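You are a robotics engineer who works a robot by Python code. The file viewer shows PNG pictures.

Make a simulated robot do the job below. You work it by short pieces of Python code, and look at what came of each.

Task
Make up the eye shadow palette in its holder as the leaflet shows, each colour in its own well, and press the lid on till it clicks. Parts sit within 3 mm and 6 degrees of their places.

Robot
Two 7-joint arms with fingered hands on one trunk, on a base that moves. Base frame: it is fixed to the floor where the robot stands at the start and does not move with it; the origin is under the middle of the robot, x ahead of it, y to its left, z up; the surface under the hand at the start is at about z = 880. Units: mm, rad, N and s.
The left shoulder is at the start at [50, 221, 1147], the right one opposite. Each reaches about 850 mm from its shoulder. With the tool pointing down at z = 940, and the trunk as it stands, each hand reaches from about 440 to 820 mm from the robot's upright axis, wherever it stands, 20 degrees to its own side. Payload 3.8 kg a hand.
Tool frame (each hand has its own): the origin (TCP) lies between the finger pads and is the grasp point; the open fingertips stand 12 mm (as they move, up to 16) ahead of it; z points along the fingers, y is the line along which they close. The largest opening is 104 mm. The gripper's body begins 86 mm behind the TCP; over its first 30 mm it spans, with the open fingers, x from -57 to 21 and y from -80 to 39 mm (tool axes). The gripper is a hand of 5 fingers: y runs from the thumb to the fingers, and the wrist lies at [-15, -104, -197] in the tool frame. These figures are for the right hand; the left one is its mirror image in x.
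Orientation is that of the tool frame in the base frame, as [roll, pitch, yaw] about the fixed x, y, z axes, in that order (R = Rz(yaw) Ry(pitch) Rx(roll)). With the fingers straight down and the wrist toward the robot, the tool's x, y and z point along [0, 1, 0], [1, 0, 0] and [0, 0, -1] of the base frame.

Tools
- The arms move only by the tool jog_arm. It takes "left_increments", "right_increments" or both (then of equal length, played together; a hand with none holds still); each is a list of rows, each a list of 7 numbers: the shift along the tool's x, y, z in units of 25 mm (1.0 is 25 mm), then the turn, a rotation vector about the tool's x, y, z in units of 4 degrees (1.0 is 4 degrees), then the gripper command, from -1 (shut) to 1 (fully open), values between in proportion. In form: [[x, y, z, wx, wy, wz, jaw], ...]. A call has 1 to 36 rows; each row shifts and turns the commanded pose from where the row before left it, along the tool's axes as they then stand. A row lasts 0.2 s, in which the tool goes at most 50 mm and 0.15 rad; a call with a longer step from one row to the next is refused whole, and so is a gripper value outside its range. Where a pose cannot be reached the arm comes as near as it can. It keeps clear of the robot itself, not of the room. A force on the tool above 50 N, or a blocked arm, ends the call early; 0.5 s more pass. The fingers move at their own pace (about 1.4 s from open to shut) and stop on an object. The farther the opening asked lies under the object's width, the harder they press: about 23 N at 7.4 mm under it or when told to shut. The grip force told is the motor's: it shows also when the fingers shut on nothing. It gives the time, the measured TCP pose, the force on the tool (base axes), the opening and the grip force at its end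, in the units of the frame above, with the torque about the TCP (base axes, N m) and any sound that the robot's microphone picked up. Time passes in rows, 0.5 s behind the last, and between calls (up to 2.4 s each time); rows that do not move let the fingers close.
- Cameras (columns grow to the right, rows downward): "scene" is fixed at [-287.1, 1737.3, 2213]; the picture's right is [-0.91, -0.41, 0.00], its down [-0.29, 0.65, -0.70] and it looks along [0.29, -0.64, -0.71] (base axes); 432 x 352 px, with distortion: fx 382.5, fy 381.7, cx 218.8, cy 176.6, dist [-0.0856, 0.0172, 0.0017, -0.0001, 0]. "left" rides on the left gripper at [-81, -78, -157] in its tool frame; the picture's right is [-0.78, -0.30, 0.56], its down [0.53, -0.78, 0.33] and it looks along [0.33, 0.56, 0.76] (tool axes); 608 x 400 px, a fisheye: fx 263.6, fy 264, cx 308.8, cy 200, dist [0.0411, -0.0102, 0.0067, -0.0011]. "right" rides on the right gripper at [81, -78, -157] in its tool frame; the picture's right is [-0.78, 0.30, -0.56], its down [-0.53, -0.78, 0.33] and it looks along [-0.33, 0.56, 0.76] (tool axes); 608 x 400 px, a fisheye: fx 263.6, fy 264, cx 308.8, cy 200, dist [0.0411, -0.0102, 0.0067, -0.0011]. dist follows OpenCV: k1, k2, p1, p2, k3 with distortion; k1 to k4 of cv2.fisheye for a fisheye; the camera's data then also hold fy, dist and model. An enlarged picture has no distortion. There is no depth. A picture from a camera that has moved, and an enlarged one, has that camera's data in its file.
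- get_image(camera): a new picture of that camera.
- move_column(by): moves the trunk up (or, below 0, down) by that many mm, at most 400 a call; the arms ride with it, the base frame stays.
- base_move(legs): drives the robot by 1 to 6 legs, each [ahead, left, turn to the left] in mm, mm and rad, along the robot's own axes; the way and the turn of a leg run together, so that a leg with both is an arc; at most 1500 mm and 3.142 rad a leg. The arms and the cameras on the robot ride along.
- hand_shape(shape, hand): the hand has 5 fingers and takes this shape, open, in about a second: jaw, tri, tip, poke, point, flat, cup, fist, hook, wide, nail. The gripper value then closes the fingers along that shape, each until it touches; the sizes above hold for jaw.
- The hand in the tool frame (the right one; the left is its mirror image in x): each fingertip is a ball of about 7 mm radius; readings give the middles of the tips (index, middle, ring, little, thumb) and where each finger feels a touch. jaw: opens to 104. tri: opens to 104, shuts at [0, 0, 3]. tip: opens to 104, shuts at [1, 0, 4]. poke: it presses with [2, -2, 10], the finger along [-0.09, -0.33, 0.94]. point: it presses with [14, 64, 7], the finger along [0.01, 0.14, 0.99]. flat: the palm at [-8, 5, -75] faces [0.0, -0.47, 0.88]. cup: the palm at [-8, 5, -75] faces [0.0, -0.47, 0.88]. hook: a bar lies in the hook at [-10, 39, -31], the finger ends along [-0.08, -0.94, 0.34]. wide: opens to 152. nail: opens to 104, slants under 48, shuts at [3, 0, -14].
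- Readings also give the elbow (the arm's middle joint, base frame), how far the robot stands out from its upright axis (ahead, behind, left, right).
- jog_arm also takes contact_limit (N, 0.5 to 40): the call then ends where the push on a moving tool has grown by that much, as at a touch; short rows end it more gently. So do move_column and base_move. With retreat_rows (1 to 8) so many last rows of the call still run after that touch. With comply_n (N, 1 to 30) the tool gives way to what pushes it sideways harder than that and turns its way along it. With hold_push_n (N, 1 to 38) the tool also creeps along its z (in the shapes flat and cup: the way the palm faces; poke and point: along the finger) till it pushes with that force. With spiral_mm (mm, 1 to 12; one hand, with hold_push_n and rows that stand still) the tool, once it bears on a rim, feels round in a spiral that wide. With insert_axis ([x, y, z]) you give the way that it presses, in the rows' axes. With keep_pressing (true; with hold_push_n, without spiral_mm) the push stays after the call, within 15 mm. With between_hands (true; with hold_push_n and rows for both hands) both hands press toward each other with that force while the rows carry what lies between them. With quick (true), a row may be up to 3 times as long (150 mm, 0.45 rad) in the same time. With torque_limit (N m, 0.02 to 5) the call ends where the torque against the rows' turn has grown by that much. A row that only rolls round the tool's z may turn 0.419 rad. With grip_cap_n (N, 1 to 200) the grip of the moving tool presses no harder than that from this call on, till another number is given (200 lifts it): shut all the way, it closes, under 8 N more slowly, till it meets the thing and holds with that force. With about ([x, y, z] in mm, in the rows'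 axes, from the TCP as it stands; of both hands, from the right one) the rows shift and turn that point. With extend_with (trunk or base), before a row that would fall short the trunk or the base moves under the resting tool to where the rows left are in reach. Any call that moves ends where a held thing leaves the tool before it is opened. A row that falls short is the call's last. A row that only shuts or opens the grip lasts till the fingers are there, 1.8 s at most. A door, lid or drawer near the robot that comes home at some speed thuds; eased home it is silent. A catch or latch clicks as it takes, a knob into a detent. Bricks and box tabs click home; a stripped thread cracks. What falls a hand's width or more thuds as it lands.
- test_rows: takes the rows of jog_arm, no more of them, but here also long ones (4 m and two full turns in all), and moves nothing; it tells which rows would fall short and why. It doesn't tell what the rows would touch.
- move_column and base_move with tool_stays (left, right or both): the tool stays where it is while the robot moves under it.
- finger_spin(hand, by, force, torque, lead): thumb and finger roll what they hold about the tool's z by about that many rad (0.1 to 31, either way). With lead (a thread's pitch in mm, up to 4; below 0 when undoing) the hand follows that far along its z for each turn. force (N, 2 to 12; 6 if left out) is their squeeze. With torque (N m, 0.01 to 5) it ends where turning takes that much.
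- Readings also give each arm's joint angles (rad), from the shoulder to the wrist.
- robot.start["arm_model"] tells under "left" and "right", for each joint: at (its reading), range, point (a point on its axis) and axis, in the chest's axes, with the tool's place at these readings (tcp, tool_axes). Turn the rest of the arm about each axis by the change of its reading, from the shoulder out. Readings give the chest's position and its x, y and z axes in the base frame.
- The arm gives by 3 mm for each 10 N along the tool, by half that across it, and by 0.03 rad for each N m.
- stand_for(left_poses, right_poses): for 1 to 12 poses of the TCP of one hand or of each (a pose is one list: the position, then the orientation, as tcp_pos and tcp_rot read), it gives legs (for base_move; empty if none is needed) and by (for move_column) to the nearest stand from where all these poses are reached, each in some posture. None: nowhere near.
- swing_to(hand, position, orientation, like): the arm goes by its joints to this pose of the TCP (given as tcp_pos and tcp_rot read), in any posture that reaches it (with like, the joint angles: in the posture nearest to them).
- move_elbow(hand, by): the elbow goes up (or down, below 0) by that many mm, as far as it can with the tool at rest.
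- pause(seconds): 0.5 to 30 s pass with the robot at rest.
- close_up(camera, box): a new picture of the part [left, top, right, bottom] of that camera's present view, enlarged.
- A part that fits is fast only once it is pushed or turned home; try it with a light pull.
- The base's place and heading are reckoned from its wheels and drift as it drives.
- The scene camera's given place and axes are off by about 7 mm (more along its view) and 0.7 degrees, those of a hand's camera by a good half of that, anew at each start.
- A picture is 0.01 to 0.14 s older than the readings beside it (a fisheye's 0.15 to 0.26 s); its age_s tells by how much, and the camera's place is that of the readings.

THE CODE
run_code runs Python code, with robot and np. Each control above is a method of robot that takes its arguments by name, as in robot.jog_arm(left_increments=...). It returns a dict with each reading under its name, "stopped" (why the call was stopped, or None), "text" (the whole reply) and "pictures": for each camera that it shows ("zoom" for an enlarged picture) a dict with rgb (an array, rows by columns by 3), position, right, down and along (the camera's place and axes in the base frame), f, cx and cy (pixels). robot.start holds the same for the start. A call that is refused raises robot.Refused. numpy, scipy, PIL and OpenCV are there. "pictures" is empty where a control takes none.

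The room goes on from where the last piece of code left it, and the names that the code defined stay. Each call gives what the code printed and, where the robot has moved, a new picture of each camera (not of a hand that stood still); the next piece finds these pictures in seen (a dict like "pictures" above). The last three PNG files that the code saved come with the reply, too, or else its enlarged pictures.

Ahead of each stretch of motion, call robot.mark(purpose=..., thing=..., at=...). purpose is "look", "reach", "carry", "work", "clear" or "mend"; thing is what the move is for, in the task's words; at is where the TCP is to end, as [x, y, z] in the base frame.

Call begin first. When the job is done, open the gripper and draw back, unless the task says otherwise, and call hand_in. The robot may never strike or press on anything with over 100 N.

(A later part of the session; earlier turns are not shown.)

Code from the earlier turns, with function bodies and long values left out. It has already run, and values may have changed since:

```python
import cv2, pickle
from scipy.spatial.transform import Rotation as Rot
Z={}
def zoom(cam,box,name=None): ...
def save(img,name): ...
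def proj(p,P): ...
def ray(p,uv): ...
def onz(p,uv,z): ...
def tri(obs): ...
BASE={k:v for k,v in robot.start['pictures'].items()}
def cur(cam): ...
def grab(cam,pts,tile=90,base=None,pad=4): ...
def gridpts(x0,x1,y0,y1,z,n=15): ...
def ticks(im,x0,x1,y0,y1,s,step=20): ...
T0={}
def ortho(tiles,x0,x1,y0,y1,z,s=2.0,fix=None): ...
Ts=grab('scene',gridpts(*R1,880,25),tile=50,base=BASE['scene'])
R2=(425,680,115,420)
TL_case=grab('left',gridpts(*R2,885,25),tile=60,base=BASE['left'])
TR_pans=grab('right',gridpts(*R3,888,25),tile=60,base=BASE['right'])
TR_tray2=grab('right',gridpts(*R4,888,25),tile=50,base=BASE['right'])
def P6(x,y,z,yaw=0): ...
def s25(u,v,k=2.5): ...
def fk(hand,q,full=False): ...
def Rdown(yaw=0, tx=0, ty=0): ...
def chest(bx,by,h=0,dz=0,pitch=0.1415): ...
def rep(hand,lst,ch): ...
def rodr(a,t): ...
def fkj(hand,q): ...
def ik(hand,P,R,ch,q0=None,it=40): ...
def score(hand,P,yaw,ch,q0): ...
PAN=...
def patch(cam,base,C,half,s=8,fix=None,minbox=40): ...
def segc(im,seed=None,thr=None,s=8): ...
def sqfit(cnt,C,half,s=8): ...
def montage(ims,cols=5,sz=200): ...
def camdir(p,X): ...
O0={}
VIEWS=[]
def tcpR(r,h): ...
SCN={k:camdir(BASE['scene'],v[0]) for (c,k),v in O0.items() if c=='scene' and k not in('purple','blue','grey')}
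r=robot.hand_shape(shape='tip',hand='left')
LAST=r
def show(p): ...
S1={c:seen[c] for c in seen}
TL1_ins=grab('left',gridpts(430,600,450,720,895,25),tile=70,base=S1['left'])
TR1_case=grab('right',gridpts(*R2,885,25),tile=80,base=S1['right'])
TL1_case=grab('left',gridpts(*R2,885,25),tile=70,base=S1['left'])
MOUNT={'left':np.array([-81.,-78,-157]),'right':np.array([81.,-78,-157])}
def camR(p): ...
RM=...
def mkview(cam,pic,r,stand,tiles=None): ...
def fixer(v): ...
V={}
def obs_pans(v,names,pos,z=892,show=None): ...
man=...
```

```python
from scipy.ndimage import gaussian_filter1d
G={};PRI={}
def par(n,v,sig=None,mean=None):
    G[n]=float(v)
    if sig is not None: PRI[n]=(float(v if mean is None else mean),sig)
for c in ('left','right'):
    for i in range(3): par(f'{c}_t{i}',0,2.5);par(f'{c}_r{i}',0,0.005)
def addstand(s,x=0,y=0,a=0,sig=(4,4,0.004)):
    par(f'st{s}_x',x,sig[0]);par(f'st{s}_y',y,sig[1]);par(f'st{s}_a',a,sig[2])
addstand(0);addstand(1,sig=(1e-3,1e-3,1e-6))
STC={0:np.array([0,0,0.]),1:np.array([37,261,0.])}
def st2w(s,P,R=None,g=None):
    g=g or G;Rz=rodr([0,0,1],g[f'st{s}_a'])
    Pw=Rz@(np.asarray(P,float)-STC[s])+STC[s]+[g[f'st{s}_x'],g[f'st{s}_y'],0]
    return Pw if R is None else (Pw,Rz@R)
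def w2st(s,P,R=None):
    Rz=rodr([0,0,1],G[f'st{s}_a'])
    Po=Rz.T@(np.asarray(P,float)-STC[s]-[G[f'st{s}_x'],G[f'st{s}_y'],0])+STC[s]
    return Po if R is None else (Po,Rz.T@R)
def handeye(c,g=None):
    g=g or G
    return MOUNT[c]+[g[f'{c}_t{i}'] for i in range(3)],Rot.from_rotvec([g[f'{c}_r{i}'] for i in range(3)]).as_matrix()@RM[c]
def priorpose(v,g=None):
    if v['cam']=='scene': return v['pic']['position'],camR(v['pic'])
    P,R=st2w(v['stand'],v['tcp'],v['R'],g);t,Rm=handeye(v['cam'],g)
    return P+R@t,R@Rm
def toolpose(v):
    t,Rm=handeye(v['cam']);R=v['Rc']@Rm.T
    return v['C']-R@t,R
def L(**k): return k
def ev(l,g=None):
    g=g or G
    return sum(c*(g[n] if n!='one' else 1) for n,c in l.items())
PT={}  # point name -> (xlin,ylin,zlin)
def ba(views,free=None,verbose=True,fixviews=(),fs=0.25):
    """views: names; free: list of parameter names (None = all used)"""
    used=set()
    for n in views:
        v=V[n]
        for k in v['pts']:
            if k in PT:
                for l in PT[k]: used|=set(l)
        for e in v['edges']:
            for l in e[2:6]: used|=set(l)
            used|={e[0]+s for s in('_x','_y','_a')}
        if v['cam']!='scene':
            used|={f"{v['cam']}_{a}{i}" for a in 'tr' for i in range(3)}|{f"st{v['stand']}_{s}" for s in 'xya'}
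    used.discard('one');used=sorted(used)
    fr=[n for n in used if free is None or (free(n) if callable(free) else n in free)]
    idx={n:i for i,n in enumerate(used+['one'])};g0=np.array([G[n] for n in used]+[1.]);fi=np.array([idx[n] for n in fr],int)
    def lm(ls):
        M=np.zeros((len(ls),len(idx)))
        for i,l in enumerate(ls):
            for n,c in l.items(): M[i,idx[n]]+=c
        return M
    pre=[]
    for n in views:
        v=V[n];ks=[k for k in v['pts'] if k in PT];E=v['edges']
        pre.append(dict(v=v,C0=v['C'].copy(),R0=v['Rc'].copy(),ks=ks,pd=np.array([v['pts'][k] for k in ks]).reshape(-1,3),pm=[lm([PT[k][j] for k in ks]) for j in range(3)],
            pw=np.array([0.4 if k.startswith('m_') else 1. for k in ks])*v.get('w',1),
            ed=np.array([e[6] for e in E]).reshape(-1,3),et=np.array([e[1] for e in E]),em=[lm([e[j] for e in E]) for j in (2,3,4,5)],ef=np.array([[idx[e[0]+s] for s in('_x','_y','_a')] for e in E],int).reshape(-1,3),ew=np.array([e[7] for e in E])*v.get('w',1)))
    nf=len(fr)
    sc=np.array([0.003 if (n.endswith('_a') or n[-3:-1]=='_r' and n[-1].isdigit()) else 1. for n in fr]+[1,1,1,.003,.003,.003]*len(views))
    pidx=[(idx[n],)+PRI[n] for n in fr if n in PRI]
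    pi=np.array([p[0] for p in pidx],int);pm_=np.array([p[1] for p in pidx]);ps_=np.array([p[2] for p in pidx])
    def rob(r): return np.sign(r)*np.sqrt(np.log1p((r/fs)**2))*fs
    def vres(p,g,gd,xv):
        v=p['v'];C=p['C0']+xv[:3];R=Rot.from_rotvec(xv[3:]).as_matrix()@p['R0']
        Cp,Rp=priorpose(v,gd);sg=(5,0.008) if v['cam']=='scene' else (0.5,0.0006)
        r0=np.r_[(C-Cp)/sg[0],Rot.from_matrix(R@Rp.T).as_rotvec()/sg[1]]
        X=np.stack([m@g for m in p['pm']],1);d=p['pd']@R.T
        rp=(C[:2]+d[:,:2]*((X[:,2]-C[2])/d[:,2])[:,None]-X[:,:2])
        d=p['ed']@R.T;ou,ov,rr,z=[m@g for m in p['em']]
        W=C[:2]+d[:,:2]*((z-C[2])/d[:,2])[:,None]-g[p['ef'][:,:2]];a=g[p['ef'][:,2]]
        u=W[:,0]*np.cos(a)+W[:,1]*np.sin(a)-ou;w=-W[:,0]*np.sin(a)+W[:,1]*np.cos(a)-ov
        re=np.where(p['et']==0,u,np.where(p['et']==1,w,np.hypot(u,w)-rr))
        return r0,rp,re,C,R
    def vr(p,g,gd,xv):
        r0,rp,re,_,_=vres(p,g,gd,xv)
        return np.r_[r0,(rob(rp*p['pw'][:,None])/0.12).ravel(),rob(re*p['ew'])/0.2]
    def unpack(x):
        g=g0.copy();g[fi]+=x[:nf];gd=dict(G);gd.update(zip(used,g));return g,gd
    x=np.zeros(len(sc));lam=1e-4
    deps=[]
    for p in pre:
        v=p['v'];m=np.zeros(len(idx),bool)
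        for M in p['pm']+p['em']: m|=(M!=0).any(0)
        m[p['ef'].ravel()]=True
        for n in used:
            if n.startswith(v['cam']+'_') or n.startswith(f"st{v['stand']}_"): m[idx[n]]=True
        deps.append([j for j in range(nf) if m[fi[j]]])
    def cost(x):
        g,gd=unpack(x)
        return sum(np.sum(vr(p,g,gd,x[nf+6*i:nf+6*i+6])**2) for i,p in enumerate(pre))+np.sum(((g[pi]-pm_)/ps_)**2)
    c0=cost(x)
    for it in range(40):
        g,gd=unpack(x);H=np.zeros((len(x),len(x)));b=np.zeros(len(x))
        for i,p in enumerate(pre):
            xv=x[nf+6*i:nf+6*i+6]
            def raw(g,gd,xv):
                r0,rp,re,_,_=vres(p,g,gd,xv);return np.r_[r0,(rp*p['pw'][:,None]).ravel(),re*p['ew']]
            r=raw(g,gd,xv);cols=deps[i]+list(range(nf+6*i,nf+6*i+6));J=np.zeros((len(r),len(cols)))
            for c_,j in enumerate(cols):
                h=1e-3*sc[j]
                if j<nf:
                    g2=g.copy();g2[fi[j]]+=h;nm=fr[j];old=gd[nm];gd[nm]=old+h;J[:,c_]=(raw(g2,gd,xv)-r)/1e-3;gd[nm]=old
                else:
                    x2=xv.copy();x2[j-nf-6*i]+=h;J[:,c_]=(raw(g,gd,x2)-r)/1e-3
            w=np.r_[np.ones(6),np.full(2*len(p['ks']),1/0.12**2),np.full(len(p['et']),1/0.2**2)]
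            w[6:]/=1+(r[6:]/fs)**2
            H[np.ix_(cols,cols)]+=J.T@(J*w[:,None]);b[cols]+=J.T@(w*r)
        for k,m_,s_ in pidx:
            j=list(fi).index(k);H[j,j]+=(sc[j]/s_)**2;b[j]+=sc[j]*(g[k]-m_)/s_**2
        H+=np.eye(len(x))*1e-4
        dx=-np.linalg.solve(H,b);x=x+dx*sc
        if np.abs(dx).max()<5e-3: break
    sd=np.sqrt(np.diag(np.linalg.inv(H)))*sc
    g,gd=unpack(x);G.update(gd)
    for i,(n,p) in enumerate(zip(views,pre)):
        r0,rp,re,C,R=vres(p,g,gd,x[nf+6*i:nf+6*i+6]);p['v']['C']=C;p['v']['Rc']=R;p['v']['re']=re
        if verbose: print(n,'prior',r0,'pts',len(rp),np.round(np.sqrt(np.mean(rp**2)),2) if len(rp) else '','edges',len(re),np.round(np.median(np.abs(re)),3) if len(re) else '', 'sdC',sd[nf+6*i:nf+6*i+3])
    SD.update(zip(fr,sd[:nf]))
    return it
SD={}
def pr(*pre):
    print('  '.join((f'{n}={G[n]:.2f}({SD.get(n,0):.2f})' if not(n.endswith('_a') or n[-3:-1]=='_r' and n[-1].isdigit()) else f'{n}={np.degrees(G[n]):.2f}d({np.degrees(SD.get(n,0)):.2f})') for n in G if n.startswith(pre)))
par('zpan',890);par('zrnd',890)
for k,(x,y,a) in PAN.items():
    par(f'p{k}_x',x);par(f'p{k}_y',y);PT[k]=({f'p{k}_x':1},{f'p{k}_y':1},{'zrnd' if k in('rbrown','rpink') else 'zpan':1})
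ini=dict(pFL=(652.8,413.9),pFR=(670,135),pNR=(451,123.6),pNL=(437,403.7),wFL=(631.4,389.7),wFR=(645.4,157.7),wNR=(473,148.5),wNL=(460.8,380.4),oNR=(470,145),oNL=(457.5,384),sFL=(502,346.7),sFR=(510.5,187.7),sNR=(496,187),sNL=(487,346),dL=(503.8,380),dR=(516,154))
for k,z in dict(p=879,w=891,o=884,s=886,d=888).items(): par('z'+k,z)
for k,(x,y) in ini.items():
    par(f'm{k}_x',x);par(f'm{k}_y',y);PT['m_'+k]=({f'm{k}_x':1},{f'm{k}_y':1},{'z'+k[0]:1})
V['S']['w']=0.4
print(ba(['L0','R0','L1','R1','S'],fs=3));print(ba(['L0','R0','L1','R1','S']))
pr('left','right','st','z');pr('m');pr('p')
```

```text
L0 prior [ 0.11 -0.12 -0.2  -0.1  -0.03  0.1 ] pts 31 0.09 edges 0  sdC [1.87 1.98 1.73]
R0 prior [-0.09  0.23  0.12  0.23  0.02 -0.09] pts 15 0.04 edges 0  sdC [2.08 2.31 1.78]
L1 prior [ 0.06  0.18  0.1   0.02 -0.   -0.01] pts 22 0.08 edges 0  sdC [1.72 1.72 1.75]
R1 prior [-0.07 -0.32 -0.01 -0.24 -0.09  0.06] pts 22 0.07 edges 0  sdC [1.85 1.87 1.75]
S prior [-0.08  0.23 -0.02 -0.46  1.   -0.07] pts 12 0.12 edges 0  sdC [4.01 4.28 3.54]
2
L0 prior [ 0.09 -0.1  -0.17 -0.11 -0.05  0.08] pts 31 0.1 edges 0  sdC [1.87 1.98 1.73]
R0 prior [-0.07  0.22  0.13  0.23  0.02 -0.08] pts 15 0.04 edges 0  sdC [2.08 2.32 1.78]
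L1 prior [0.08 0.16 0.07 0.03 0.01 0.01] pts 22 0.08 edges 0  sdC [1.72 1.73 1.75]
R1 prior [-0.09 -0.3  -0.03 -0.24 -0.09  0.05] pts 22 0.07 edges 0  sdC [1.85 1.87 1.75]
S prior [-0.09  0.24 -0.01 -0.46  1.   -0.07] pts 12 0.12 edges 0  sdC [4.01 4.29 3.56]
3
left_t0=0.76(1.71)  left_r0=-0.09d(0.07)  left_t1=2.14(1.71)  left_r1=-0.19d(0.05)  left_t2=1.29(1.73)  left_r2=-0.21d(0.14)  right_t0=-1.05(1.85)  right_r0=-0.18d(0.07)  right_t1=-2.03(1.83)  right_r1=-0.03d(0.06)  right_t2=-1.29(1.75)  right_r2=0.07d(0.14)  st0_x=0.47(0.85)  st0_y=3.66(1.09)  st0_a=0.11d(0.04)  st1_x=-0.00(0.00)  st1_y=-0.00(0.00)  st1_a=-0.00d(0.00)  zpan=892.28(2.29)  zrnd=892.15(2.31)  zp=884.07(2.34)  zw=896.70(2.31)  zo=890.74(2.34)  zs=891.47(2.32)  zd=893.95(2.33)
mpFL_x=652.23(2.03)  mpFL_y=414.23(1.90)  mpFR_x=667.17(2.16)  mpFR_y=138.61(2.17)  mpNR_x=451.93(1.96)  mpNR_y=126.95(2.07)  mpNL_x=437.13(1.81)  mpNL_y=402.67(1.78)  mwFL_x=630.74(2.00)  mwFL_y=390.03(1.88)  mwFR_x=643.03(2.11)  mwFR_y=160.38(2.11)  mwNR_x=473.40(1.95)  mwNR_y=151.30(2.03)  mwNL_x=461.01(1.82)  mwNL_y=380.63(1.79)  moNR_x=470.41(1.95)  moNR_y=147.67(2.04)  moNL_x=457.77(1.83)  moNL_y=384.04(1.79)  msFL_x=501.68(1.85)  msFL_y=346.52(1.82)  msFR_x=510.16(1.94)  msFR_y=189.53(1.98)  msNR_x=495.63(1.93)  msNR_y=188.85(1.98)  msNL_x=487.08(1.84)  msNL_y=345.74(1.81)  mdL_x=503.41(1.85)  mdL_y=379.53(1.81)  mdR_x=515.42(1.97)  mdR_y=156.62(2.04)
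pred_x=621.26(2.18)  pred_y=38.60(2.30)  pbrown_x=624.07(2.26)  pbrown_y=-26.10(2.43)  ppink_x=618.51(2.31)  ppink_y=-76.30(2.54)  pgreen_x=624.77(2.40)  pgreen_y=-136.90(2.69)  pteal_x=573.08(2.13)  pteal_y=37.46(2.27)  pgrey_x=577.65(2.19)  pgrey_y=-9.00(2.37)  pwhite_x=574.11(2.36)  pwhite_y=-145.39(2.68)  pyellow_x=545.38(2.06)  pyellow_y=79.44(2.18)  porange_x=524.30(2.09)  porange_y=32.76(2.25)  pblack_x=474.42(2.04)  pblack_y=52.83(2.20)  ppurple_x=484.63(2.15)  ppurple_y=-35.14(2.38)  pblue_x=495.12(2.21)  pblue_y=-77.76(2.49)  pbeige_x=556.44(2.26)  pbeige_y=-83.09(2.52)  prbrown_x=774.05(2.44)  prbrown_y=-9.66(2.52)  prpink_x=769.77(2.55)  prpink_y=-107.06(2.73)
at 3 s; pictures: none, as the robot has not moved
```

```python
def f2w(fr,u,v,z=None):
    a=G[fr+'_a'];u=np.asarray(u,float);v=np.asarray(v,float)
    x=G[fr+'_x']+u*np.cos(a)-v*np.sin(a);y=G[fr+'_y']+u*np.sin(a)+v*np.cos(a)
    return np.stack([x,y] if z is None else [x,y,z+0*x],-1)
def w2f(fr,P):
    a=G[fr+'_a'];d=np.asarray(P)[...,:2]-[G[fr+'_x'],G[fr+'_y']]
    return np.stack([d[...,0]*np.cos(a)+d[...,1]*np.sin(a),-d[...,0]*np.sin(a)+d[...,1]*np.cos(a)],-1)
def neg(l): return {k:-c for k,c in l.items()}
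def add(*ls):
    o={}
    for l in ls:
        for k,c in l.items(): o[k]=o.get(k,0)+c
    return o
def sample(v,P):
    fx=fixer(v);best=None
    cs=P.reshape(-1,3)[[0,P.shape[1]-1,-P.shape[1],-1]]
    for t in sorted([t for t in v['tiles'] if not t.get('model')],key=lambda t:-t['f']):
        t=fx(t)
        if ((cs-t['position'])@t['along']).min()<=0: continue
        uv=proj(t,cs);H,W=t['rgb'].shape[:2]
        if uv.min()>1 and uv[:,0].max()<W-2 and uv[:,1].max()<H-2:
            uv=proj(t,P).astype(np.float32)
            ppm=np.linalg.norm(uv[0,-1]-uv[0,0])/np.linalg.norm(P[0,-1]-P[0,0])
            return cv2.remap(t['rgb'].astype(np.float32),uv[...,0],uv[...,1],cv2.INTER_CUBIC),ppm
    return None,0
def ispink(c): return c[0]>1.25*c[1] and c[0]>110 and c[2]>0.95*c[1]
def isbeige(c): return c[0]>130 and 1.03<c[0]/c[1]<1.3 and 1.08<c[1]/c[2]<1.45
def isdark(c): return 50<c.mean()<135 and c.max()/c.min()<1.25 and c[1]<=c[0]+2
def isgreen(c): return c[1]>c[0]*1.1 and c[1]>c[2]*1.05
def islid(c): return c[0]>1.3*c[1] and c[0]>100
def anyc(c): return True
# segment: frame,type(0:u const,1:v const,2 circle),ou,ov,r,z,lo,hi,out sign,inside test,outside test,polarity(+1 inside brighter,-1,0),mode('all','sil','crease')
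def measure(v,segs,win=0.8,step=12,thr=12,replace=True,minppm=1.0):
    out=[]
    for fr,ty,ou,ov,rr,z,lo,hi,sg,tin,tout,pol,mode in segs:
        n=max(1,int(round((hi-lo)*(ev(rr) if ty==2 else 1)/step)))
        for i in range(n):
            a=lo+(hi-lo)*i/n;b=lo+(hi-lo)*(i+1)/n
            ts=np.linspace(a,b,13)[:,None];ss=np.arange(-win-1.5,win+1.51,0.05)[None,:]
            def pos(ts,ss):
                if ty==0: return f2w(fr,ev(ou)+sg*ss+0*ts,ts+0*ss,ev(z))
                if ty==1: return f2w(fr,ts+0*ss,ev(ov)+sg*ss+0*ts,ev(z))
                return f2w(fr,ev(ou)+(ev(rr)+sg*ss)*np.cos(ts),ev(ov)+(ev(rr)+sg*ss)*np.sin(ts),ev(z))
            P=pos(ts,ss);P0=pos(np.array((a+b)/2),np.array(0.));nv=pos(np.array((a+b)/2),np.array(1.))-P0
            slope=nv@(v['C']-P0)/(v['C'][2]-P0[2])
            if mode=='sil' and slope>-0.01: continue
            if mode=='crease' and slope<0.15: continue
            if mode=='all' and -0.01<slope<0.15: continue
            im,ppm=sample(v,P)
            if im is None or ppm<minppm: continue
            def find(pf):
                pf=gaussian_filter1d(pf,3,axis=0);g=np.gradient(pf,0.05,axis=0)
                gm=np.linalg.norm(g,axis=1)/1.73 if pol==0 else -pol*g.mean(1)
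                w=np.where(np.abs(ss[0])<=win)[0];j=w[gm[w].argmax()]
                if j in(w[0],w[-1]) or gm[j]<thr: return None
                l=j;r=j
                while l>0 and gm[l-1]>0.5*gm[j] and gm[l-1]<=gm[l]: l-=1
                while r<len(gm)-1 and gm[r+1]>0.5*gm[j] and gm[r+1]<=gm[r]: r+=1
                ww=gm[l:r+1]-0.5*gm[j]
                return (ss[0,l:r+1]*ww).sum()/ww.sum(),j,pf
            f=find(im.mean(0));f1=find(im[:5].mean(0));f2=find(im[-5:].mean(0))
            if f is None or f1 is None or f2 is None or abs(f1[0]-f2[0])>0.2+0.04*win*step/2: continue
            s,j,pf=f
            if not tin(pf[max(j-20,0)]) or not tout(pf[min(j+24,len(pf)-1)]): continue
            X=pos(np.array((a+b)/2),np.array(s));d=v['Rc'].T@(X-v['C'])
            out.append((fr,ty,ou,ov,rr,z,d/np.linalg.norm(d),min(1,ppm/3),X,s))
    frs={s[0] for s in segs}
    v['edges']=[e for e in v['edges'] if not(replace and e[0] in frs)]+out
    return len(out)
def line(fr,ty,off,z,lo,hi,sg,tin,tout=anyc,pol=1,mode='all'):
    return (fr,ty,off if ty==0 else {},off if ty==1 else {},{},z,lo,hi,sg,tin,tout,pol,mode)
par('case_x',552.05);par('case_y',270.6);par('case_a',np.radians(3.08))
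for n,x in dict(cPU=107.7,cPV=138,cWU=85.0,cWV=114.9,cWt=2.6,cOU=87.9,cOV=118.2,cD=-42.5,cDt=2.4,cLf=-45.9,cLn=-60.5,cLv=78.6,cSt=2.4,cSf=-64,cSn=-78.6,cSv0=13,cSv1=96,cPu0=0,cPv0=0).items(): par(n,x,3)
def case_segs():
    S=[];zw={'zw':1};zs={'zs':1}
    for s in (1,-1):
        S+=[line('case',0,{'cPU':s,'cPu0':1},{'zp':1},-130,130,s,isdark,isgreen,-1,'sil'),line('case',1,{'cPV':s,'cPv0':1},{'zp':1},-100,100,s,isdark,isgreen,-1,'sil')]
        S+=[line('case',0,{'cWU':s},zw,-108,108,s,ispink,mode='crease'),line('case',1,{'cWV':s},zw,-80,80,s,ispink,mode='crease')]
        S+=[line('case',0,{'cWU':s,'cWt':-s},zw,-108,108,-s,ispink),line('case',1,{'cWV':s,'cWt':-s},zw,-80,80,-s,ispink)]
        S+=[line('case',0,{'cOU':s},{'zo':1},-108,108,s,ispink,mode='crease'),line('case',1,{'cOV':s},{'zo':1},-80,80,s,ispink,mode='crease')]
        S+=[line('case',0,{'cD':1,'cDt':s/2},{'zd':1},-105,105,s,ispink)]
        S+=[line('case',1,{'cLv':s},zs,G['cLn']+1,G['cLf']-1,s,ispink),line('case',1,{'cLv':s,'cSt':-s},zs,G['cLn']+3.5,G['cLf']-3.5,-s,ispink)]
        lo,hi=sorted([s*(G['cSv0']+4),s*(G['cSv1']-4)])
        S+=[line('case',0,{'cSf':1},zs,lo,hi,1,ispink),line('case',0,{'cSf':1,'cSt':-1},zs,lo,hi,-1,ispink),line('case',0,{'cSn':1,'cSt':1},zs,lo,hi,1,ispink)]
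        S+=[line('case',1,{'cSv1':s},zs,G['cSn']+1,G['cSf']-1,s,ispink),line('case',1,{'cSv0':s},zs,G['cSn']+1,G['cSf']-1,-s,ispink)]
        S+=[line('case',1,{'cSv1':s,'cSt':-s},zs,G['cSn']+3.5,G['cSf']-3.5,-s,ispink),line('case',1,{'cSv0':s,'cSt':s},zs,G['cSn']+3.5,G['cSf']-3.5,s,ispink)]
    S+=[line('case',0,{'cLf':1,'cSt':-1},zs,-74,74,-1,ispink),line('case',0,{'cLn':1},zs,-74,74,-1,ispink),line('case',0,{'cLn':1,'cSt':1},zs,-74,74,1,ispink)]
    return S
def drawview(v,R,z,s=4,segs=None,name='a.png'):
    im=ortho(v['tiles'],*R,z,s,fixer(v)).copy()
    def px(X):
        Y=v['C']+(X-v['C'])*(z-v['C'][2])/(X[2]-v['C'][2]);return (int(round((R[3]-Y[1])*s*16)),int(round((R[1]-Y[0])*s*16)))
    for e in v['edges']: cv2.circle(im,px(e[8]),24,(0,0,255),-1,cv2.LINE_AA,4)
    for fr,ty,ou,ov,rr,zz,lo,hi,*_ in segs or []:
        ts=np.linspace(lo,hi,40 if ty==2 else 2)
        P=f2w(fr,ev(ou)+0*ts,ts,ev(zz)) if ty==0 else f2w(fr,ts,ev(ov)+0*ts,ev(zz)) if ty==1 else f2w(fr,ev(ou)+ev(rr)*np.cos(ts),ev(ov)+ev(rr)*np.sin(ts),ev(zz))
        for a,b in zip(P[:-1],P[1:]): cv2.line(im,px(a),px(b),(0,255,0),1,cv2.LINE_AA,4)
    im=ticks(im,*R,s,20)
    if name: save(im,name)
    return im
for n in ('L0','R1','L1'): print(n,measure(V[n],case_segs(),win=1.2))
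drawview(V['R1'],R2,891.5,4,case_segs(),'a.png');drawview(V['L0'],R2,891.5,4,case_segs(),'b.png');
```

```text
L0 252
R1 162
L1 249
at 3 s; pictures: a.png, b.png
```

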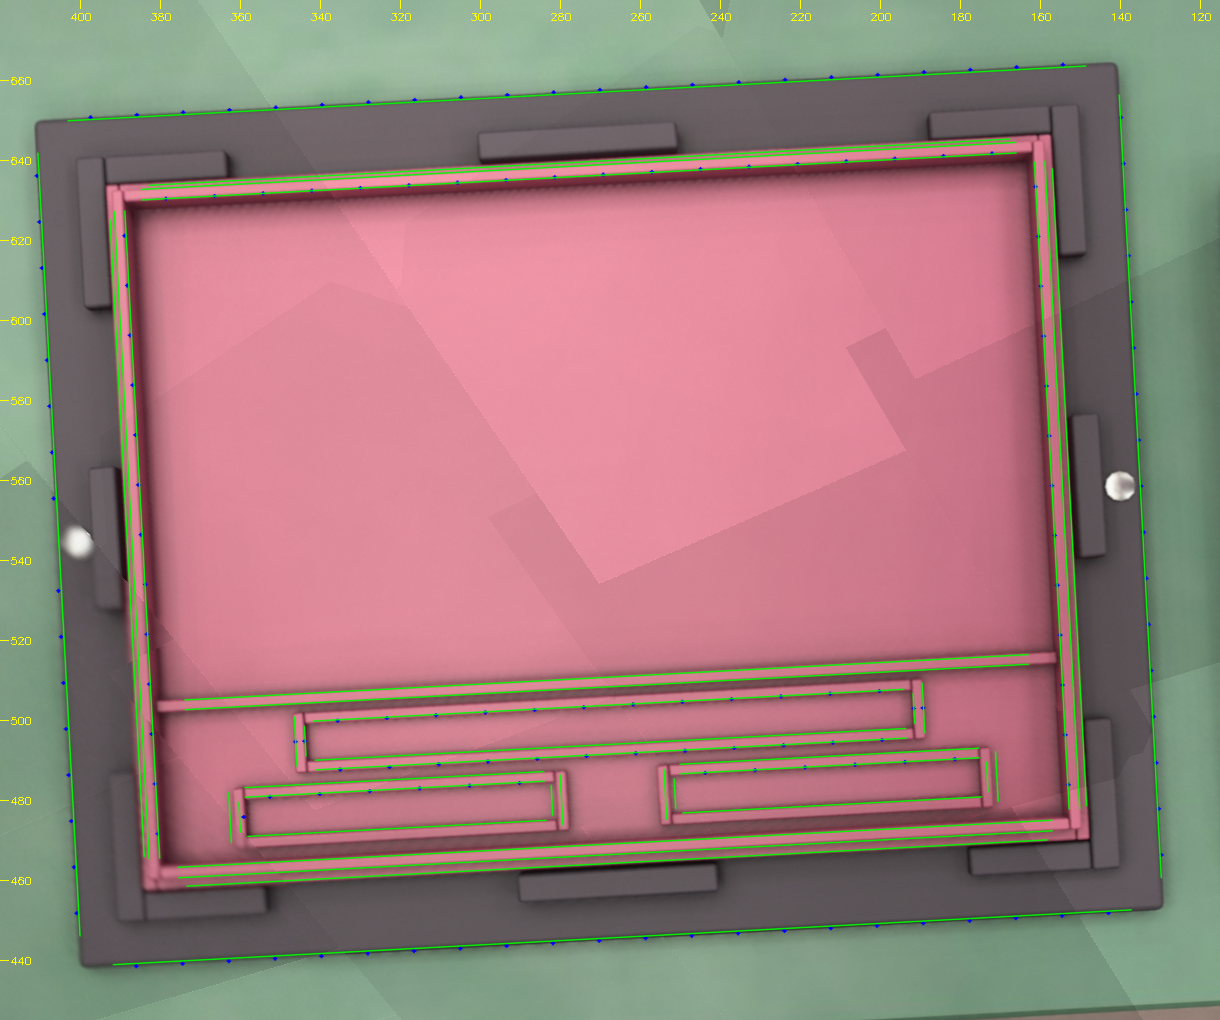

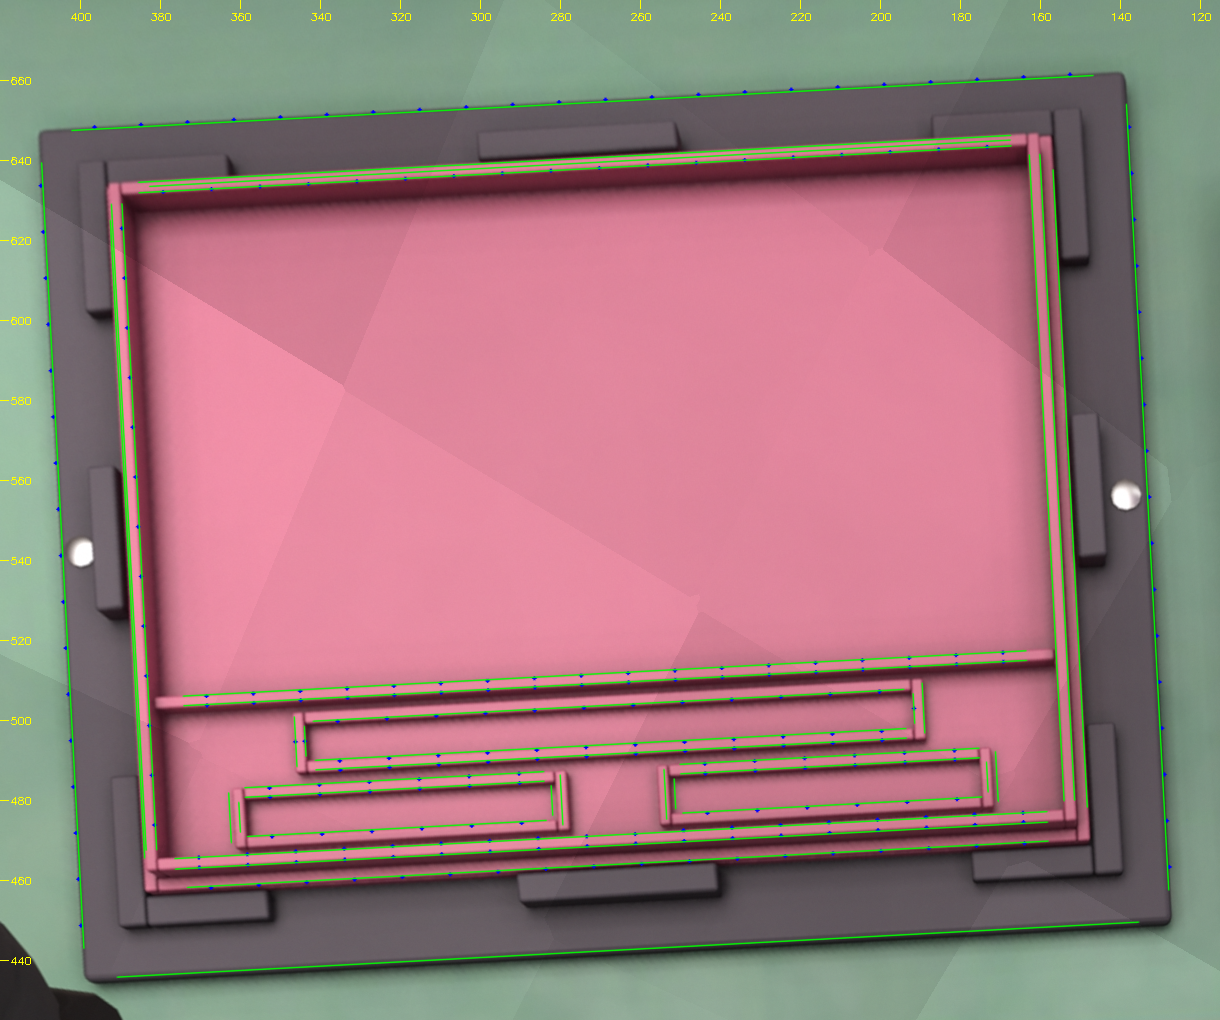

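```python
for n in V: V[n]['pts']={k:x for k,x in V[n]['pts'].items() if not k.startswith('m_')}
G['cSv0']=12;G['cSv1']=94.5;G['cSn']=-79.2
for n in ('L0','R1','L1'): measure(V[n],case_segs(),win=0.9,thr=8)
ba(['L0','R0','L1','R1','S'],verbose=False)
for n,x in dict(iU=61.1,iV=112.2,iPu=38.2,iPv=37.35,iV1=90.3,iW=13.6,iRu=29.2,iRv=-78.7,iR=23.6).items(): par(n,x,3)
def ins_segs(fr,z,outer=True,tout=anyc,mode='all'):
    S=[];z={z:1} if isinstance(z,str) else z
    for s in (1,-1):
        if outer: S+=[line(fr,0,{'iU':s},z,-108,108,s,isbeige,tout,1,mode),line(fr,1,{'iV':s},z,-58,58,s,isbeige,tout,1,mode)]
        for i in (1,0,-1):
            for j in range(4):
                cu={'iPu':i};cv={'iV1':1,'iPv':-j}
                S+=[line(fr,0,add(cu,{'iW':s}),z,ev(cv)-11,ev(cv)+11,-s,isbeige,tout,1,mode),line(fr,1,add(cv,{'iW':s}),z,ev(cu)-11,ev(cu)+11,-s,isbeige,tout,1,mode)]
        S+=[(fr,2,{'iRu':s},{'iRv':1},{'iR':1},z,0,2*np.pi,-1,isbeige,tout,1,mode)]
    return S
# shift initial guess to the fitted camera
X=np.array([493.5,587.9,897.]);d=V['L1']['Rc']@camdir(V['L1']['pic'],X);X=V['L1']['C']+d*(900-V['L1']['C'][2])/d[2]
par('ins0_x',X[0]);par('ins0_y',X[1]);par('ins0_a',np.radians(2.35));par('zi0',900)
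print(measure(V['L1'],ins_segs('ins0','zi0'),win=2))
ba(['L0','R0','L1','R1','S'],verbose=False,free=lambda n:n.startswith('i'))
# scene: find height by its view of the far round hole
Xs=onz(fixer(V['S'])(Z['s_ins']),s25(580,184),900);print(Xs,f2w('ins0',G['iRu'],G['iRv']))
Xs=onz(fixer(V['S'])(Z['s_ins']),s25(802,247),900);print(Xs,f2w('ins0',-G['iRu'],G['iRv']))
print(measure(V['L1'],ins_segs('ins0','zi0'),win=1))
print(measure(V['S'],ins_segs('ins0','zi0'),win=2.5,thr=6,minppm=.5))
V['S']['tiles']+=[Z['s_case']]
print(measure(V['S'],[s for s in case_segs() if 'zp' in s[5]],win=2,thr=6,minppm=.5))
ba(['L0','R0','L1','R1','S'],fs=1,verbose=False)
for n in ('L0','R1','L1'): measure(V[n],case_segs(),win=0.6,thr=8)
print(measure(V['L1'],ins_segs('ins0','zi0'),win=.8),measure(V['S'],ins_segs('ins0','zi0'),win=1.2,thr=6,minppm=.5))
ba(['L0','R0','L1','R1','S'])
pr('left','right','st','z');pr('c');pr('i')
drawview(V['L1'],(420,620,440,720),G['zi0'],4,ins_segs('ins0','zi0'),'a.png');drawview(V['S'],(420,620,440,720),G['zi0'],4,ins_segs('ins0','zi0'),'b.png');
```

```text
134
[524.95 511.37 900.  ] [526.19 509.17]
[467.19 508.82 900.  ] [468.5  506.57]
135
139
10
135 175
L0 prior [ 0.03 -0.19 -0.16 -0.14 -0.18  0.11] pts 15 0.04 edges 259 0.025 sdC [1.87 1.94 1.71]
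R0 prior [-0.01  0.31  0.4   0.18  0.23 -0.15] pts 15 0.04 edges 0  sdC [2.08 2.23 1.75]
L1 prior [ 0.13  0.25  0.05  0.04  0.14 -0.01] pts 6 0.09 edges 391 0.024 sdC [1.71 1.71 1.71]
R1 prior [-0.17 -0.4  -0.29 -0.2  -0.33  0.14] pts 8 0.03 edges 164 0.028 sdC [1.84 1.85 1.73]
S prior [ 0.12  0.3   0.   -0.51  1.06 -0.07] pts 12 0.13 edges 185 0.067 sdC [3.78 4.09 3.15]
left_t0=0.76(1.70)  left_r0=-0.10d(0.04)  left_t1=2.06(1.70)  left_r1=-0.25d(0.03)  left_t2=1.37(1.71)  left_r2=-0.26d(0.14)  right_t0=-1.13(1.83)  right_r0=-0.22d(0.05)  right_t1=-2.21(1.82)  right_r1=-0.06d(0.04)  right_t2=-1.37(1.74)  right_r2=0.02d(0.14)  st0_x=0.74(0.81)  st0_y=3.85(0.99)  st0_a=0.10d(0.04)  st1_x=-0.00(0.00)  st1_y=-0.00(0.00)  st1_a=-0.00d(0.00)  zpan=892.73(2.21)  zrnd=892.62(2.22)  zp=884.00(2.23)  zw=896.71(2.21)  zo=891.24(2.31)  zs=891.51(2.21)  zd=893.75(2.26)  zi0=897.92(2.18)
case_x=552.34(1.86)  case_y=270.41(1.86)  case_a=3.18d(0.13)  cPU=108.33(0.32)  cPV=138.38(0.40)  cWU=84.92(0.25)  cWV=115.06(0.34)  cWt=2.63(0.05)  cOU=88.38(0.31)  cOV=118.20(0.00)  cD=-42.70(0.22)  cDt=2.37(0.05)  cLf=-46.33(0.15)  cLn=-60.93(0.19)  cLv=78.58(0.24)  cSt=2.37(0.04)  cSf=-64.32(0.20)  cSn=-78.97(0.24)  cSv0=11.55(0.08)  cSv1=94.63(0.29)  cPu0=-0.16(0.07)  cPv0=-0.03(0.04)
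iU=60.86(0.17)  iV=111.38(0.37)  iPu=38.01(0.11)  iPv=37.01(0.11)  iV1=89.04(0.33)  iW=13.54(0.04)  iRu=29.00(0.10)  iRv=-78.01(0.31)  iR=23.52(0.08)  ins0_x=494.13(1.78)  ins0_y=586.16(1.77)  ins0_a=2.63d(0.14)
at 3 s; pictures: a.png, b.png
```

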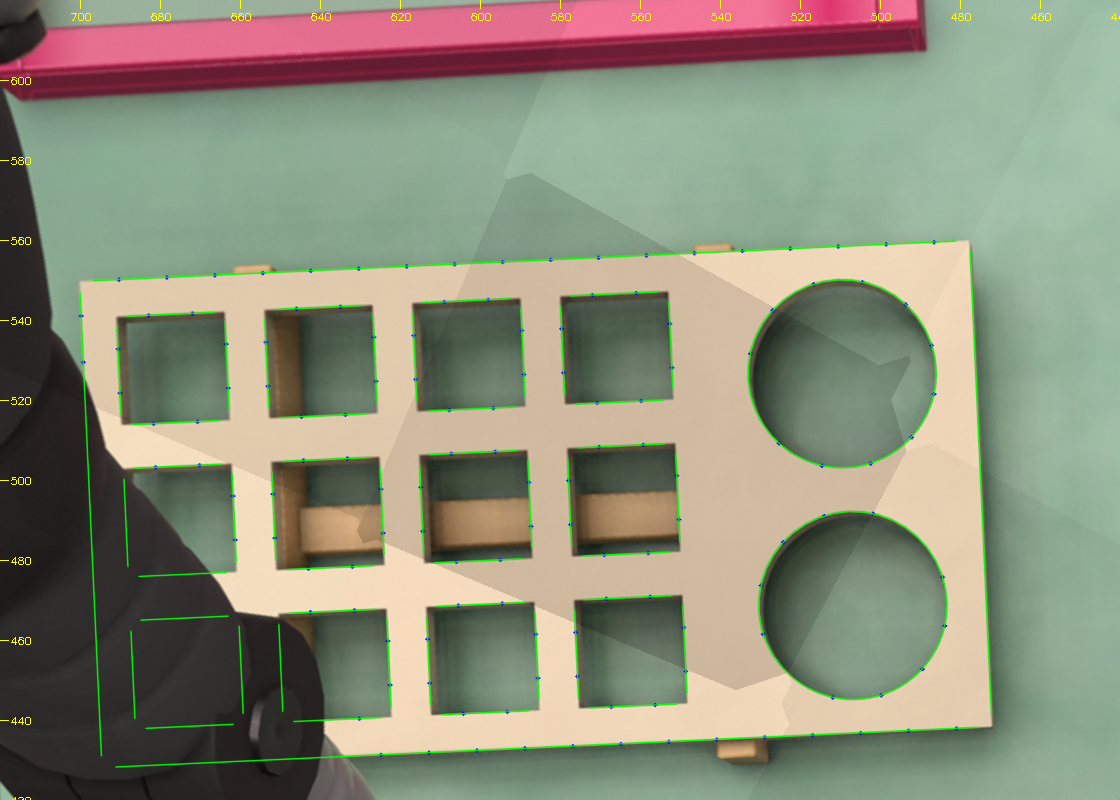

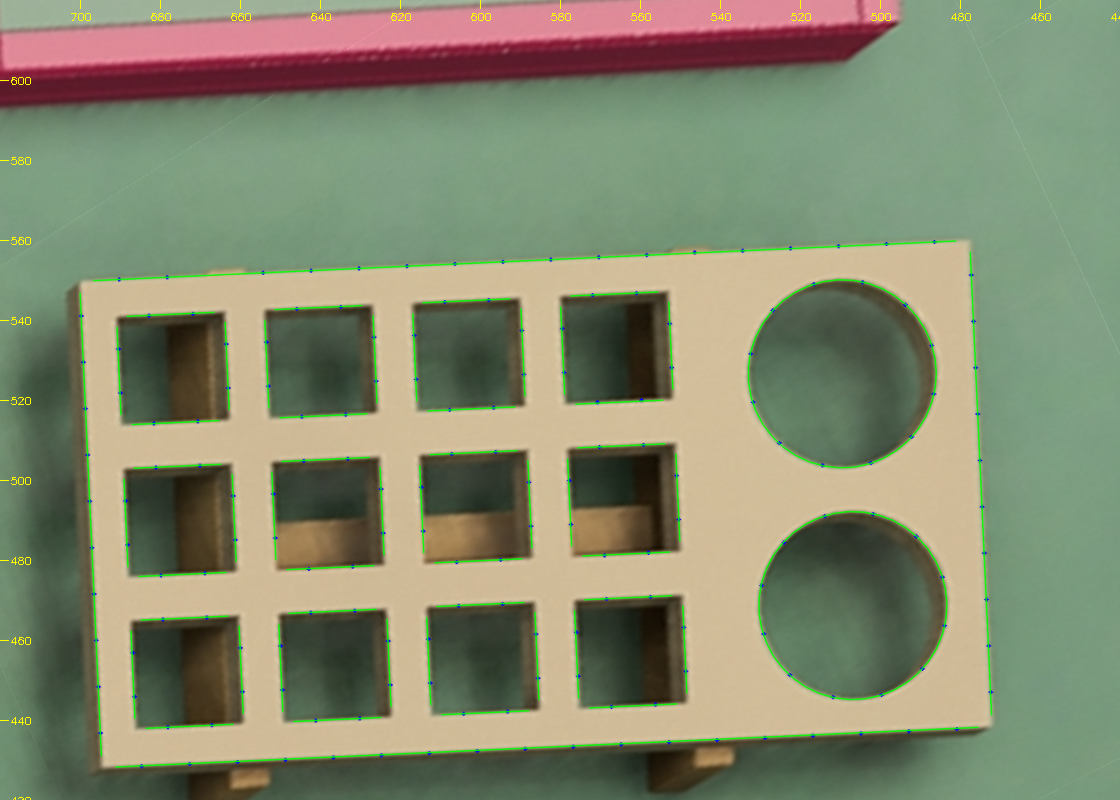

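```python
from scipy.spatial.transform import Slerp
STAND=1
CMD={}
def sync(h,r=None,pic=None):
    r=r or LAST
    CMD[h]=[np.array(r[h+'_tcp_pos'],float),tcpR(r,h),CMD.get(h,[0,0,1.0])[2]]
for h,n in (('left','L1'),('right','R1')):
    CMD[h]=[V[n]['tcp'].copy(),Rdown(0),1.0]
def gw(w): return float(np.clip(w/52.-1,-1,1))
def mkpath(start,wps,vmax=40,wmax=0.13,blend=40,nmin=2,n=None,acc=14):
    """wps: list of (P,R,g) in odometry frame; returns smooth list of poses"""
    K=[start]+[[np.array(p,float),R,g] for p,R,g in wps]
    d=[max(np.linalg.norm(b[0]-a[0]),Rot.from_matrix(a[1].T@b[1]).magnitude()*vmax/wmax,1e-3) for a,b in zip(K[:-1],K[1:])]
    s=np.r_[0,np.cumsum(d)];T=s[-1]
    rv=np.array([Rot.from_matrix(k[1]@K[0][1].T).as_rotvec() for k in K])
    X=np.c_[[k[0] for k in K],rv,[k[2] for k in K]]
    def at(t):
        x=np.array([np.interp(t,s,X[:,j]) for j in range(7)])
        for i in range(1,len(K)-1):
            b=min(blend,d[i-1]/2,d[i]/2)
            if abs(t-s[i])<b:
                u=(t-s[i]+b)/(2*b);A=X[i]+(X[i-1]-X[i])*b/d[i-1];B=X[i]+(X[i+1]-X[i])*b/d[i]
                x=(1-u)**2*A+2*u*(1-u)*X[i]+u*u*B
        return x
    N=n or nmin
    while True:
        i=np.arange(N);w=np.minimum(np.minimum(i+0.6,N-i-0.5)*acc,vmax)
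        if n or w.sum()>=T: break
        N+=1
    ts=np.cumsum(w)/w.sum()*T
    out=[]
    for t in ts:
        x=at(t);out.append([x[:3],Rot.from_rotvec(x[3:6]).as_matrix()@K[0][1],float(np.clip(x[6],-1,1))])
    return out
def torows(start,poses):
    rows=[];P,R=start[0],start[1]
    for p,r,g in poses:
        rows.append([*(R.T@(p-P)/25),*(np.degrees(Rot.from_matrix(R.T@r).as_rotvec())/4),g]);P,R=p,r
    return [[float(x) for x in row] for row in rows]
def brief(r,h):
    print(h,'t',r['time'],'stopped:',r['stopped'],'| tcp',r[h+'_tcp_pos'],r[h+'_tcp_rot'],'cmd',CMD[h][0],'F',r[h+'_ft_force'],'w',r[h+'_gripper_width'],'grip',r[h+'_grip_force'])
    t=r[h+'_fingertips'];print('   tips',t[0],t[4],'q',r[h+'_joint angles'],'elbow',r[h+'_elbow'],'chest',r['chest position'])
    known=('time','stopped','text','pictures','trunk','robot x','stands','chest')
    ex={k:v for k,v in r.items() if not k.startswith(known) and not any(k.endswith(s) for s in('tcp_pos','tcp_rot','ft_force','moment','gripper_width','grip_force','shape','fingertips','joint angles','elbow'))}
    if ex: print('   ',ex)
def run(h,poses,test=False,quiet=False,**kw):
    global LAST
    rows=torows(CMD[h],poses)
    if test:
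        print(len(rows),robot.test_rows(**{h+'_increments':rows})['text']);return
    r=robot.jog_arm(**{h+'_increments':rows},**kw);LAST=r
    CMD[h]=[poses[-1][0].copy(),poses[-1][1].copy(),poses[-1][2]]
    if not quiet: brief(r,h)
    if r['stopped']: print('STOPPED',r['stopped']);sync(h,r)
    return r
def go(h,wps,test=False,hold=0,pk={},**kw):
    """wps in world frame"""
    w=[(*w2st(STAND,p,R),g) for p,R,g in wps]
    ps=mkpath(CMD[h],w,**pk);ps+=[ps[-1]]*hold
    return run(h,ps,test,**kw)
print('jar',tri([(fixer(V['S'])(Z['s_counter']),s25(680,367)),(fixer(V['L0'])(Z['l_counter']),[190,437])]))
print('polish top',tri([(fixer(V['S'])(Z['s_counter']),s25(751,395)),(fixer(V['L0'])(Z['l_counter']),[137,571])]))
for z in (950,1000,1050,1100,1150): print(z,'box',onz(fixer(V['S'])(Z['s_robot']),s25(678,748),z),'display',onz(fixer(V['S'])(Z['s_robot']),s25(525,778),z))
yaw=np.degrees(G['ins0_a'])-90
H=np.r_[f2w('ins0',0,15),950]
go('left',[(H+[0,0,50],Rdown(yaw),gw(60)),(H,Rdown(yaw),gw(60))],test=True)
```

```text
jar (array([306.32, 906.05, 918.78]), [np.float64(1.6532624257579684), np.float64(1.6532624257579043)])
polish top (array([215.24, 930.54, 955.08]), [np.float64(0.08588058792430898), np.float64(0.08588058792430027)])
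950 box [-136.08  747.54  950.  ] display [ 15.72 866.15 950.  ]
1000 box [-142.04  786.78 1000.  ] display [   3.75  900.7  1000.  ]
1050 box [-147.99  826.02 1050.  ] display [  -8.21  935.25 1050.  ]
1100 box [-153.95  865.27 1100.  ] display [ -20.17  969.79 1100.  ]
1150 box [-159.9   904.51 1150.  ] display [ -32.14 1004.34 1150.  ]
16 every row is in reach
left fingertips at the last pose, as now bent (base frame): [[495.0, 545.0, 947.0], [502.0, 604.0, 993.0], [517.0, 609.0, 1000.0], [528.0, 612.0, 1005.0], [490.0, 660.0, 948.0]]
at 3 s; pictures: scene
```

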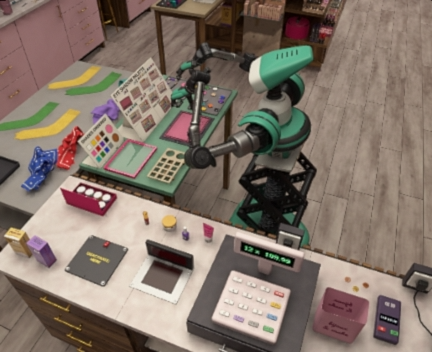

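```python
H=np.r_[f2w('ins0',0,15),935]
robot.mark(purpose='reach',thing='palette insert',at=[round(H[0]),round(H[1]),903])
r=go('left',[(H+[0,0,60],Rdown(yaw),gw(59)),(H,Rdown(yaw),gw(59))])
print(r['text'])
```

```text
left t 7.3 stopped: None | tcp [492.4, 600.9, 935.2] [3.14, 0.005, 0.045] cmd [493.44 601.15 935.  ] F [-0.8, 0.2, 0.3] w 60.2 grip 0.0
   tips [0.0, 36.2, 3.8] [0.2, -37.1, 3.0] q [1.009, 1.281, -0.764, 1.613, 2.009, -1.506, -1.26] elbow [177.2, 757.3, 1098.0] chest [47.0, 261.3, 1152.0]
    {"left joints allow a turn about the tool's z of": [1.92, -3.84]}
time: 7.3
left_tcp_pos: [492.4, 600.9, 935.2]
left_tcp_rot: [3.14, 0.005, 0.045]
left_ft_force: [-0.8, 0.2, 0.3]
left_moment: [-0.01, -0.02, 0.0]
left_gripper_width: 60.2
left_grip_force: 0.0
left_shape: tip
left_fingertips: [[0.0, 36.2, 3.8], [9.0, -3.9, -47.1], [25.3, -7.2, -55.0], [36.0, -8.2, -60.9], [0.2, -37.1, 3.0]]
left_joint angles: [1.009, 1.281, -0.764, 1.613, 2.009, -1.506, -1.26]
left_elbow: [177.2, 757.3, 1098.0]
right_tcp_pos: [591.6, 170.3, 1114.2]
right_tcp_rot: [-3.141, 0.001, 1.571]
right_ft_force: [0.7, -0.4, 0.0]
right_moment: [-0.01, -0.01, -0.02]
right_gripper_width: 103.6
right_grip_force: 0.1
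right_shape: jaw
right_fingertips: [[5.2, 58.3, 2.8], [-11.3, 58.5, 3.6], [-28.4, 59.4, 0.5], [-42.3, 56.9, -18.4], [0.0, -59.3, 2.0]]
right_joint angles: [1.688, 0.576, -1.061, 1.73, -2.103, 1.74, -2.18]
right_elbow: [344.8, -97.9, 1154.0]
left joints allow a turn about the tool's z of: [1.92, -3.84]
trunk travel left (down, up): [-225.0, 231.0]
robot x, y, heading: [37.5, 261.6, 0.003]
stands out: [632.0, 348.0, 561.0, 435.0]
chest position: [47.0, 261.3, 1152.0]
chest axes: [[0.9899, -0.0006, -0.1416], [0.0006, 1.0, -0.0001], [0.1416, 0.0, 0.9899]]
at 7 s; pictures: scene, left
```

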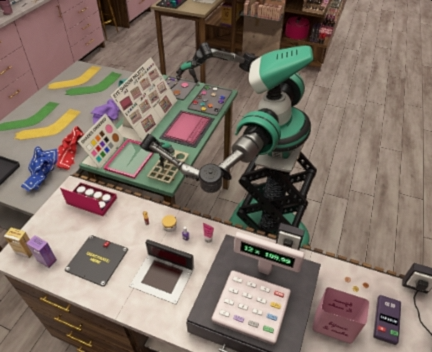

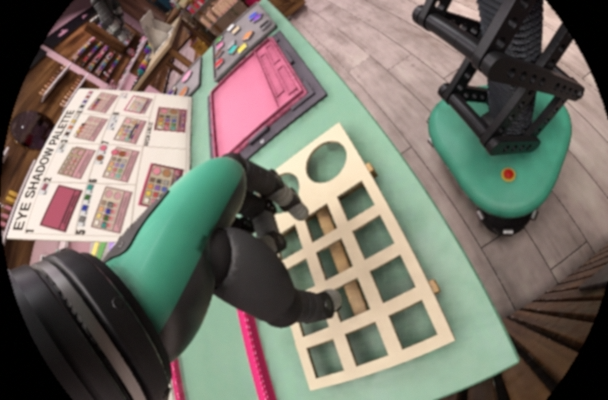

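```python
def newview(name,cam,regions,tile=110,r=None):
    pic=cur(cam);v=mkview(cam,pic,r or LAST,STAND)
    if cam!='scene': v['C'],v['Rc']=priorpose(v)
    else: v['C'],v['Rc']=V['S']['C'].copy(),V['S']['Rc'].copy()
    V[name]=v
    for pts in regions: addtiles(v,pts,tile)
    return v
def addtiles(v,pts,tile=110):
    b=fixer(v)(v['pic']);uv=proj(b,pts);H,W=b['rgb'].shape[:2]
    ok=(uv[:,0]>0)&(uv[:,0]<W)&(uv[:,1]>0)&(uv[:,1]<H)
    if b['model']=='fisheye': ok&=np.hypot(uv[:,0]-b['cx'],uv[:,1]-b['cy'])<275
    if ok.any(): v['tiles']+=grab(v['cam'],pts[ok],tile,b)[1:]
def fpts(fr,u0,u1,v0,v1,z,n=15):
    U,W=np.meshgrid(np.linspace(u0,u1,n),np.linspace(v0,v1,n));return f2w(fr,U.ravel(),W.ravel(),z)
v=newview('L2','left',[fpts('ins0',-63,63,-114,114,898),fpts('case',-110,110,-140,140,890)],tile=100)
print(len(v['tiles']))
print(measure(v,ins_segs('ins0','zi0'),win=4),measure(v,[s for s in case_segs() if 'zp' in s[5]],win=4))
ba(['L2'],free=[],fs=1)
print(measure(v,ins_segs('ins0','zi0'),win=1),measure(v,case_segs(),win=0.8,thr=8))
ALL=['L0','R0','L1','R1','S','L2']
ba(ALL);pr('left','right','st','z');pr('i')
drawview(v,(420,620,440,720),G['zi0'],4,ins_segs('ins0','zi0'),'a.png')
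p=zoom('left',[235,160,355,330]);save(cv2.resize(p['rgb'],None,fx=1.6,fy=1.6,interpolation=cv2.INTER_CUBIC),'b.png');v['tiles'].append(p)
print(toolpose(v))
```

```text
14
101 18
L2 prior [-2.14 -0.9  -0.14  0.12  1.15  0.78] pts 0  edges 119 0.044 sdC [0.09 0.08 0.09]
104 224
L0 prior [ 0.01 -0.12 -0.06 -0.13  0.15 -0.01] pts 15 0.04 edges 259 0.03 sdC [1.02 0.93 1.7 ]
R0 prior [ 0.01  0.26  0.49  0.08  0.25 -0.04] pts 15 0.04 edges 0  sdC [1.33 1.12 1.71]
L1 prior [ 0.17  0.22  0.06  0.47  0.36 -0.33] pts 6 0.1 edges 391 0.022 sdC [0.61 0.62 1.7 ]
R1 prior [-0.16 -0.35 -0.36 -0.11 -0.35  0.03] pts 8 0.03 edges 164 0.033 sdC [0.83 0.7  1.7 ]
S prior [ 0.32  0.25 -0.08 -0.54  1.06 -0.08] pts 12 0.14 edges 185 0.073 sdC [3.2  2.85 2.88]
L2 prior [-0.06 -0.04 -0.11 -0.59  0.43  0.45] pts 0  edges 328 0.03 sdC [0.62 0.61 1.75]
left_t0=0.48(0.61)  left_r0=-0.14d(0.03)  left_t1=2.64(0.60)  left_r1=-0.26d(0.02)  left_t2=1.45(1.70)  left_r2=-0.27d(0.13)  right_t0=-1.14(0.77)  right_r0=-0.25d(0.05)  right_t1=-1.83(0.87)  right_r1=-0.07d(0.04)  right_t2=-1.55(1.71)  right_r2=0.03d(0.13)  st0_x=0.77(0.80)  st0_y=4.51(0.77)  st0_a=0.08d(0.03)  st1_x=-0.00(0.00)  st1_y=-0.00(0.00)  st1_a=0.00d(0.00)  zpan=893.46(1.89)  zrnd=893.35(1.90)  zp=884.83(1.89)  zw=897.46(1.88)  zo=892.32(1.95)  zs=892.28(1.88)  zd=894.62(1.93)  zi0=898.03(1.88)
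iU=60.85(0.12)  iV=111.34(0.22)  iPu=38.02(0.08)  iPv=37.00(0.07)  iV1=89.00(0.18)  iW=13.55(0.03)  iRu=29.00(0.07)  iRv=-77.99(0.16)  iR=23.51(0.05)  ins0_x=494.90(0.51)  ins0_y=585.82(0.51)  ins0_a=2.64d(0.13)
(array([492.72, 601.42, 935.41]), array([[ 1.  ,  0.05, -0.01],
       [ 0.05, -1.  , -0.  ],
       [-0.01,  0.  , -1.  ]]))
at 7 s; pictures: a.png, b.png
```

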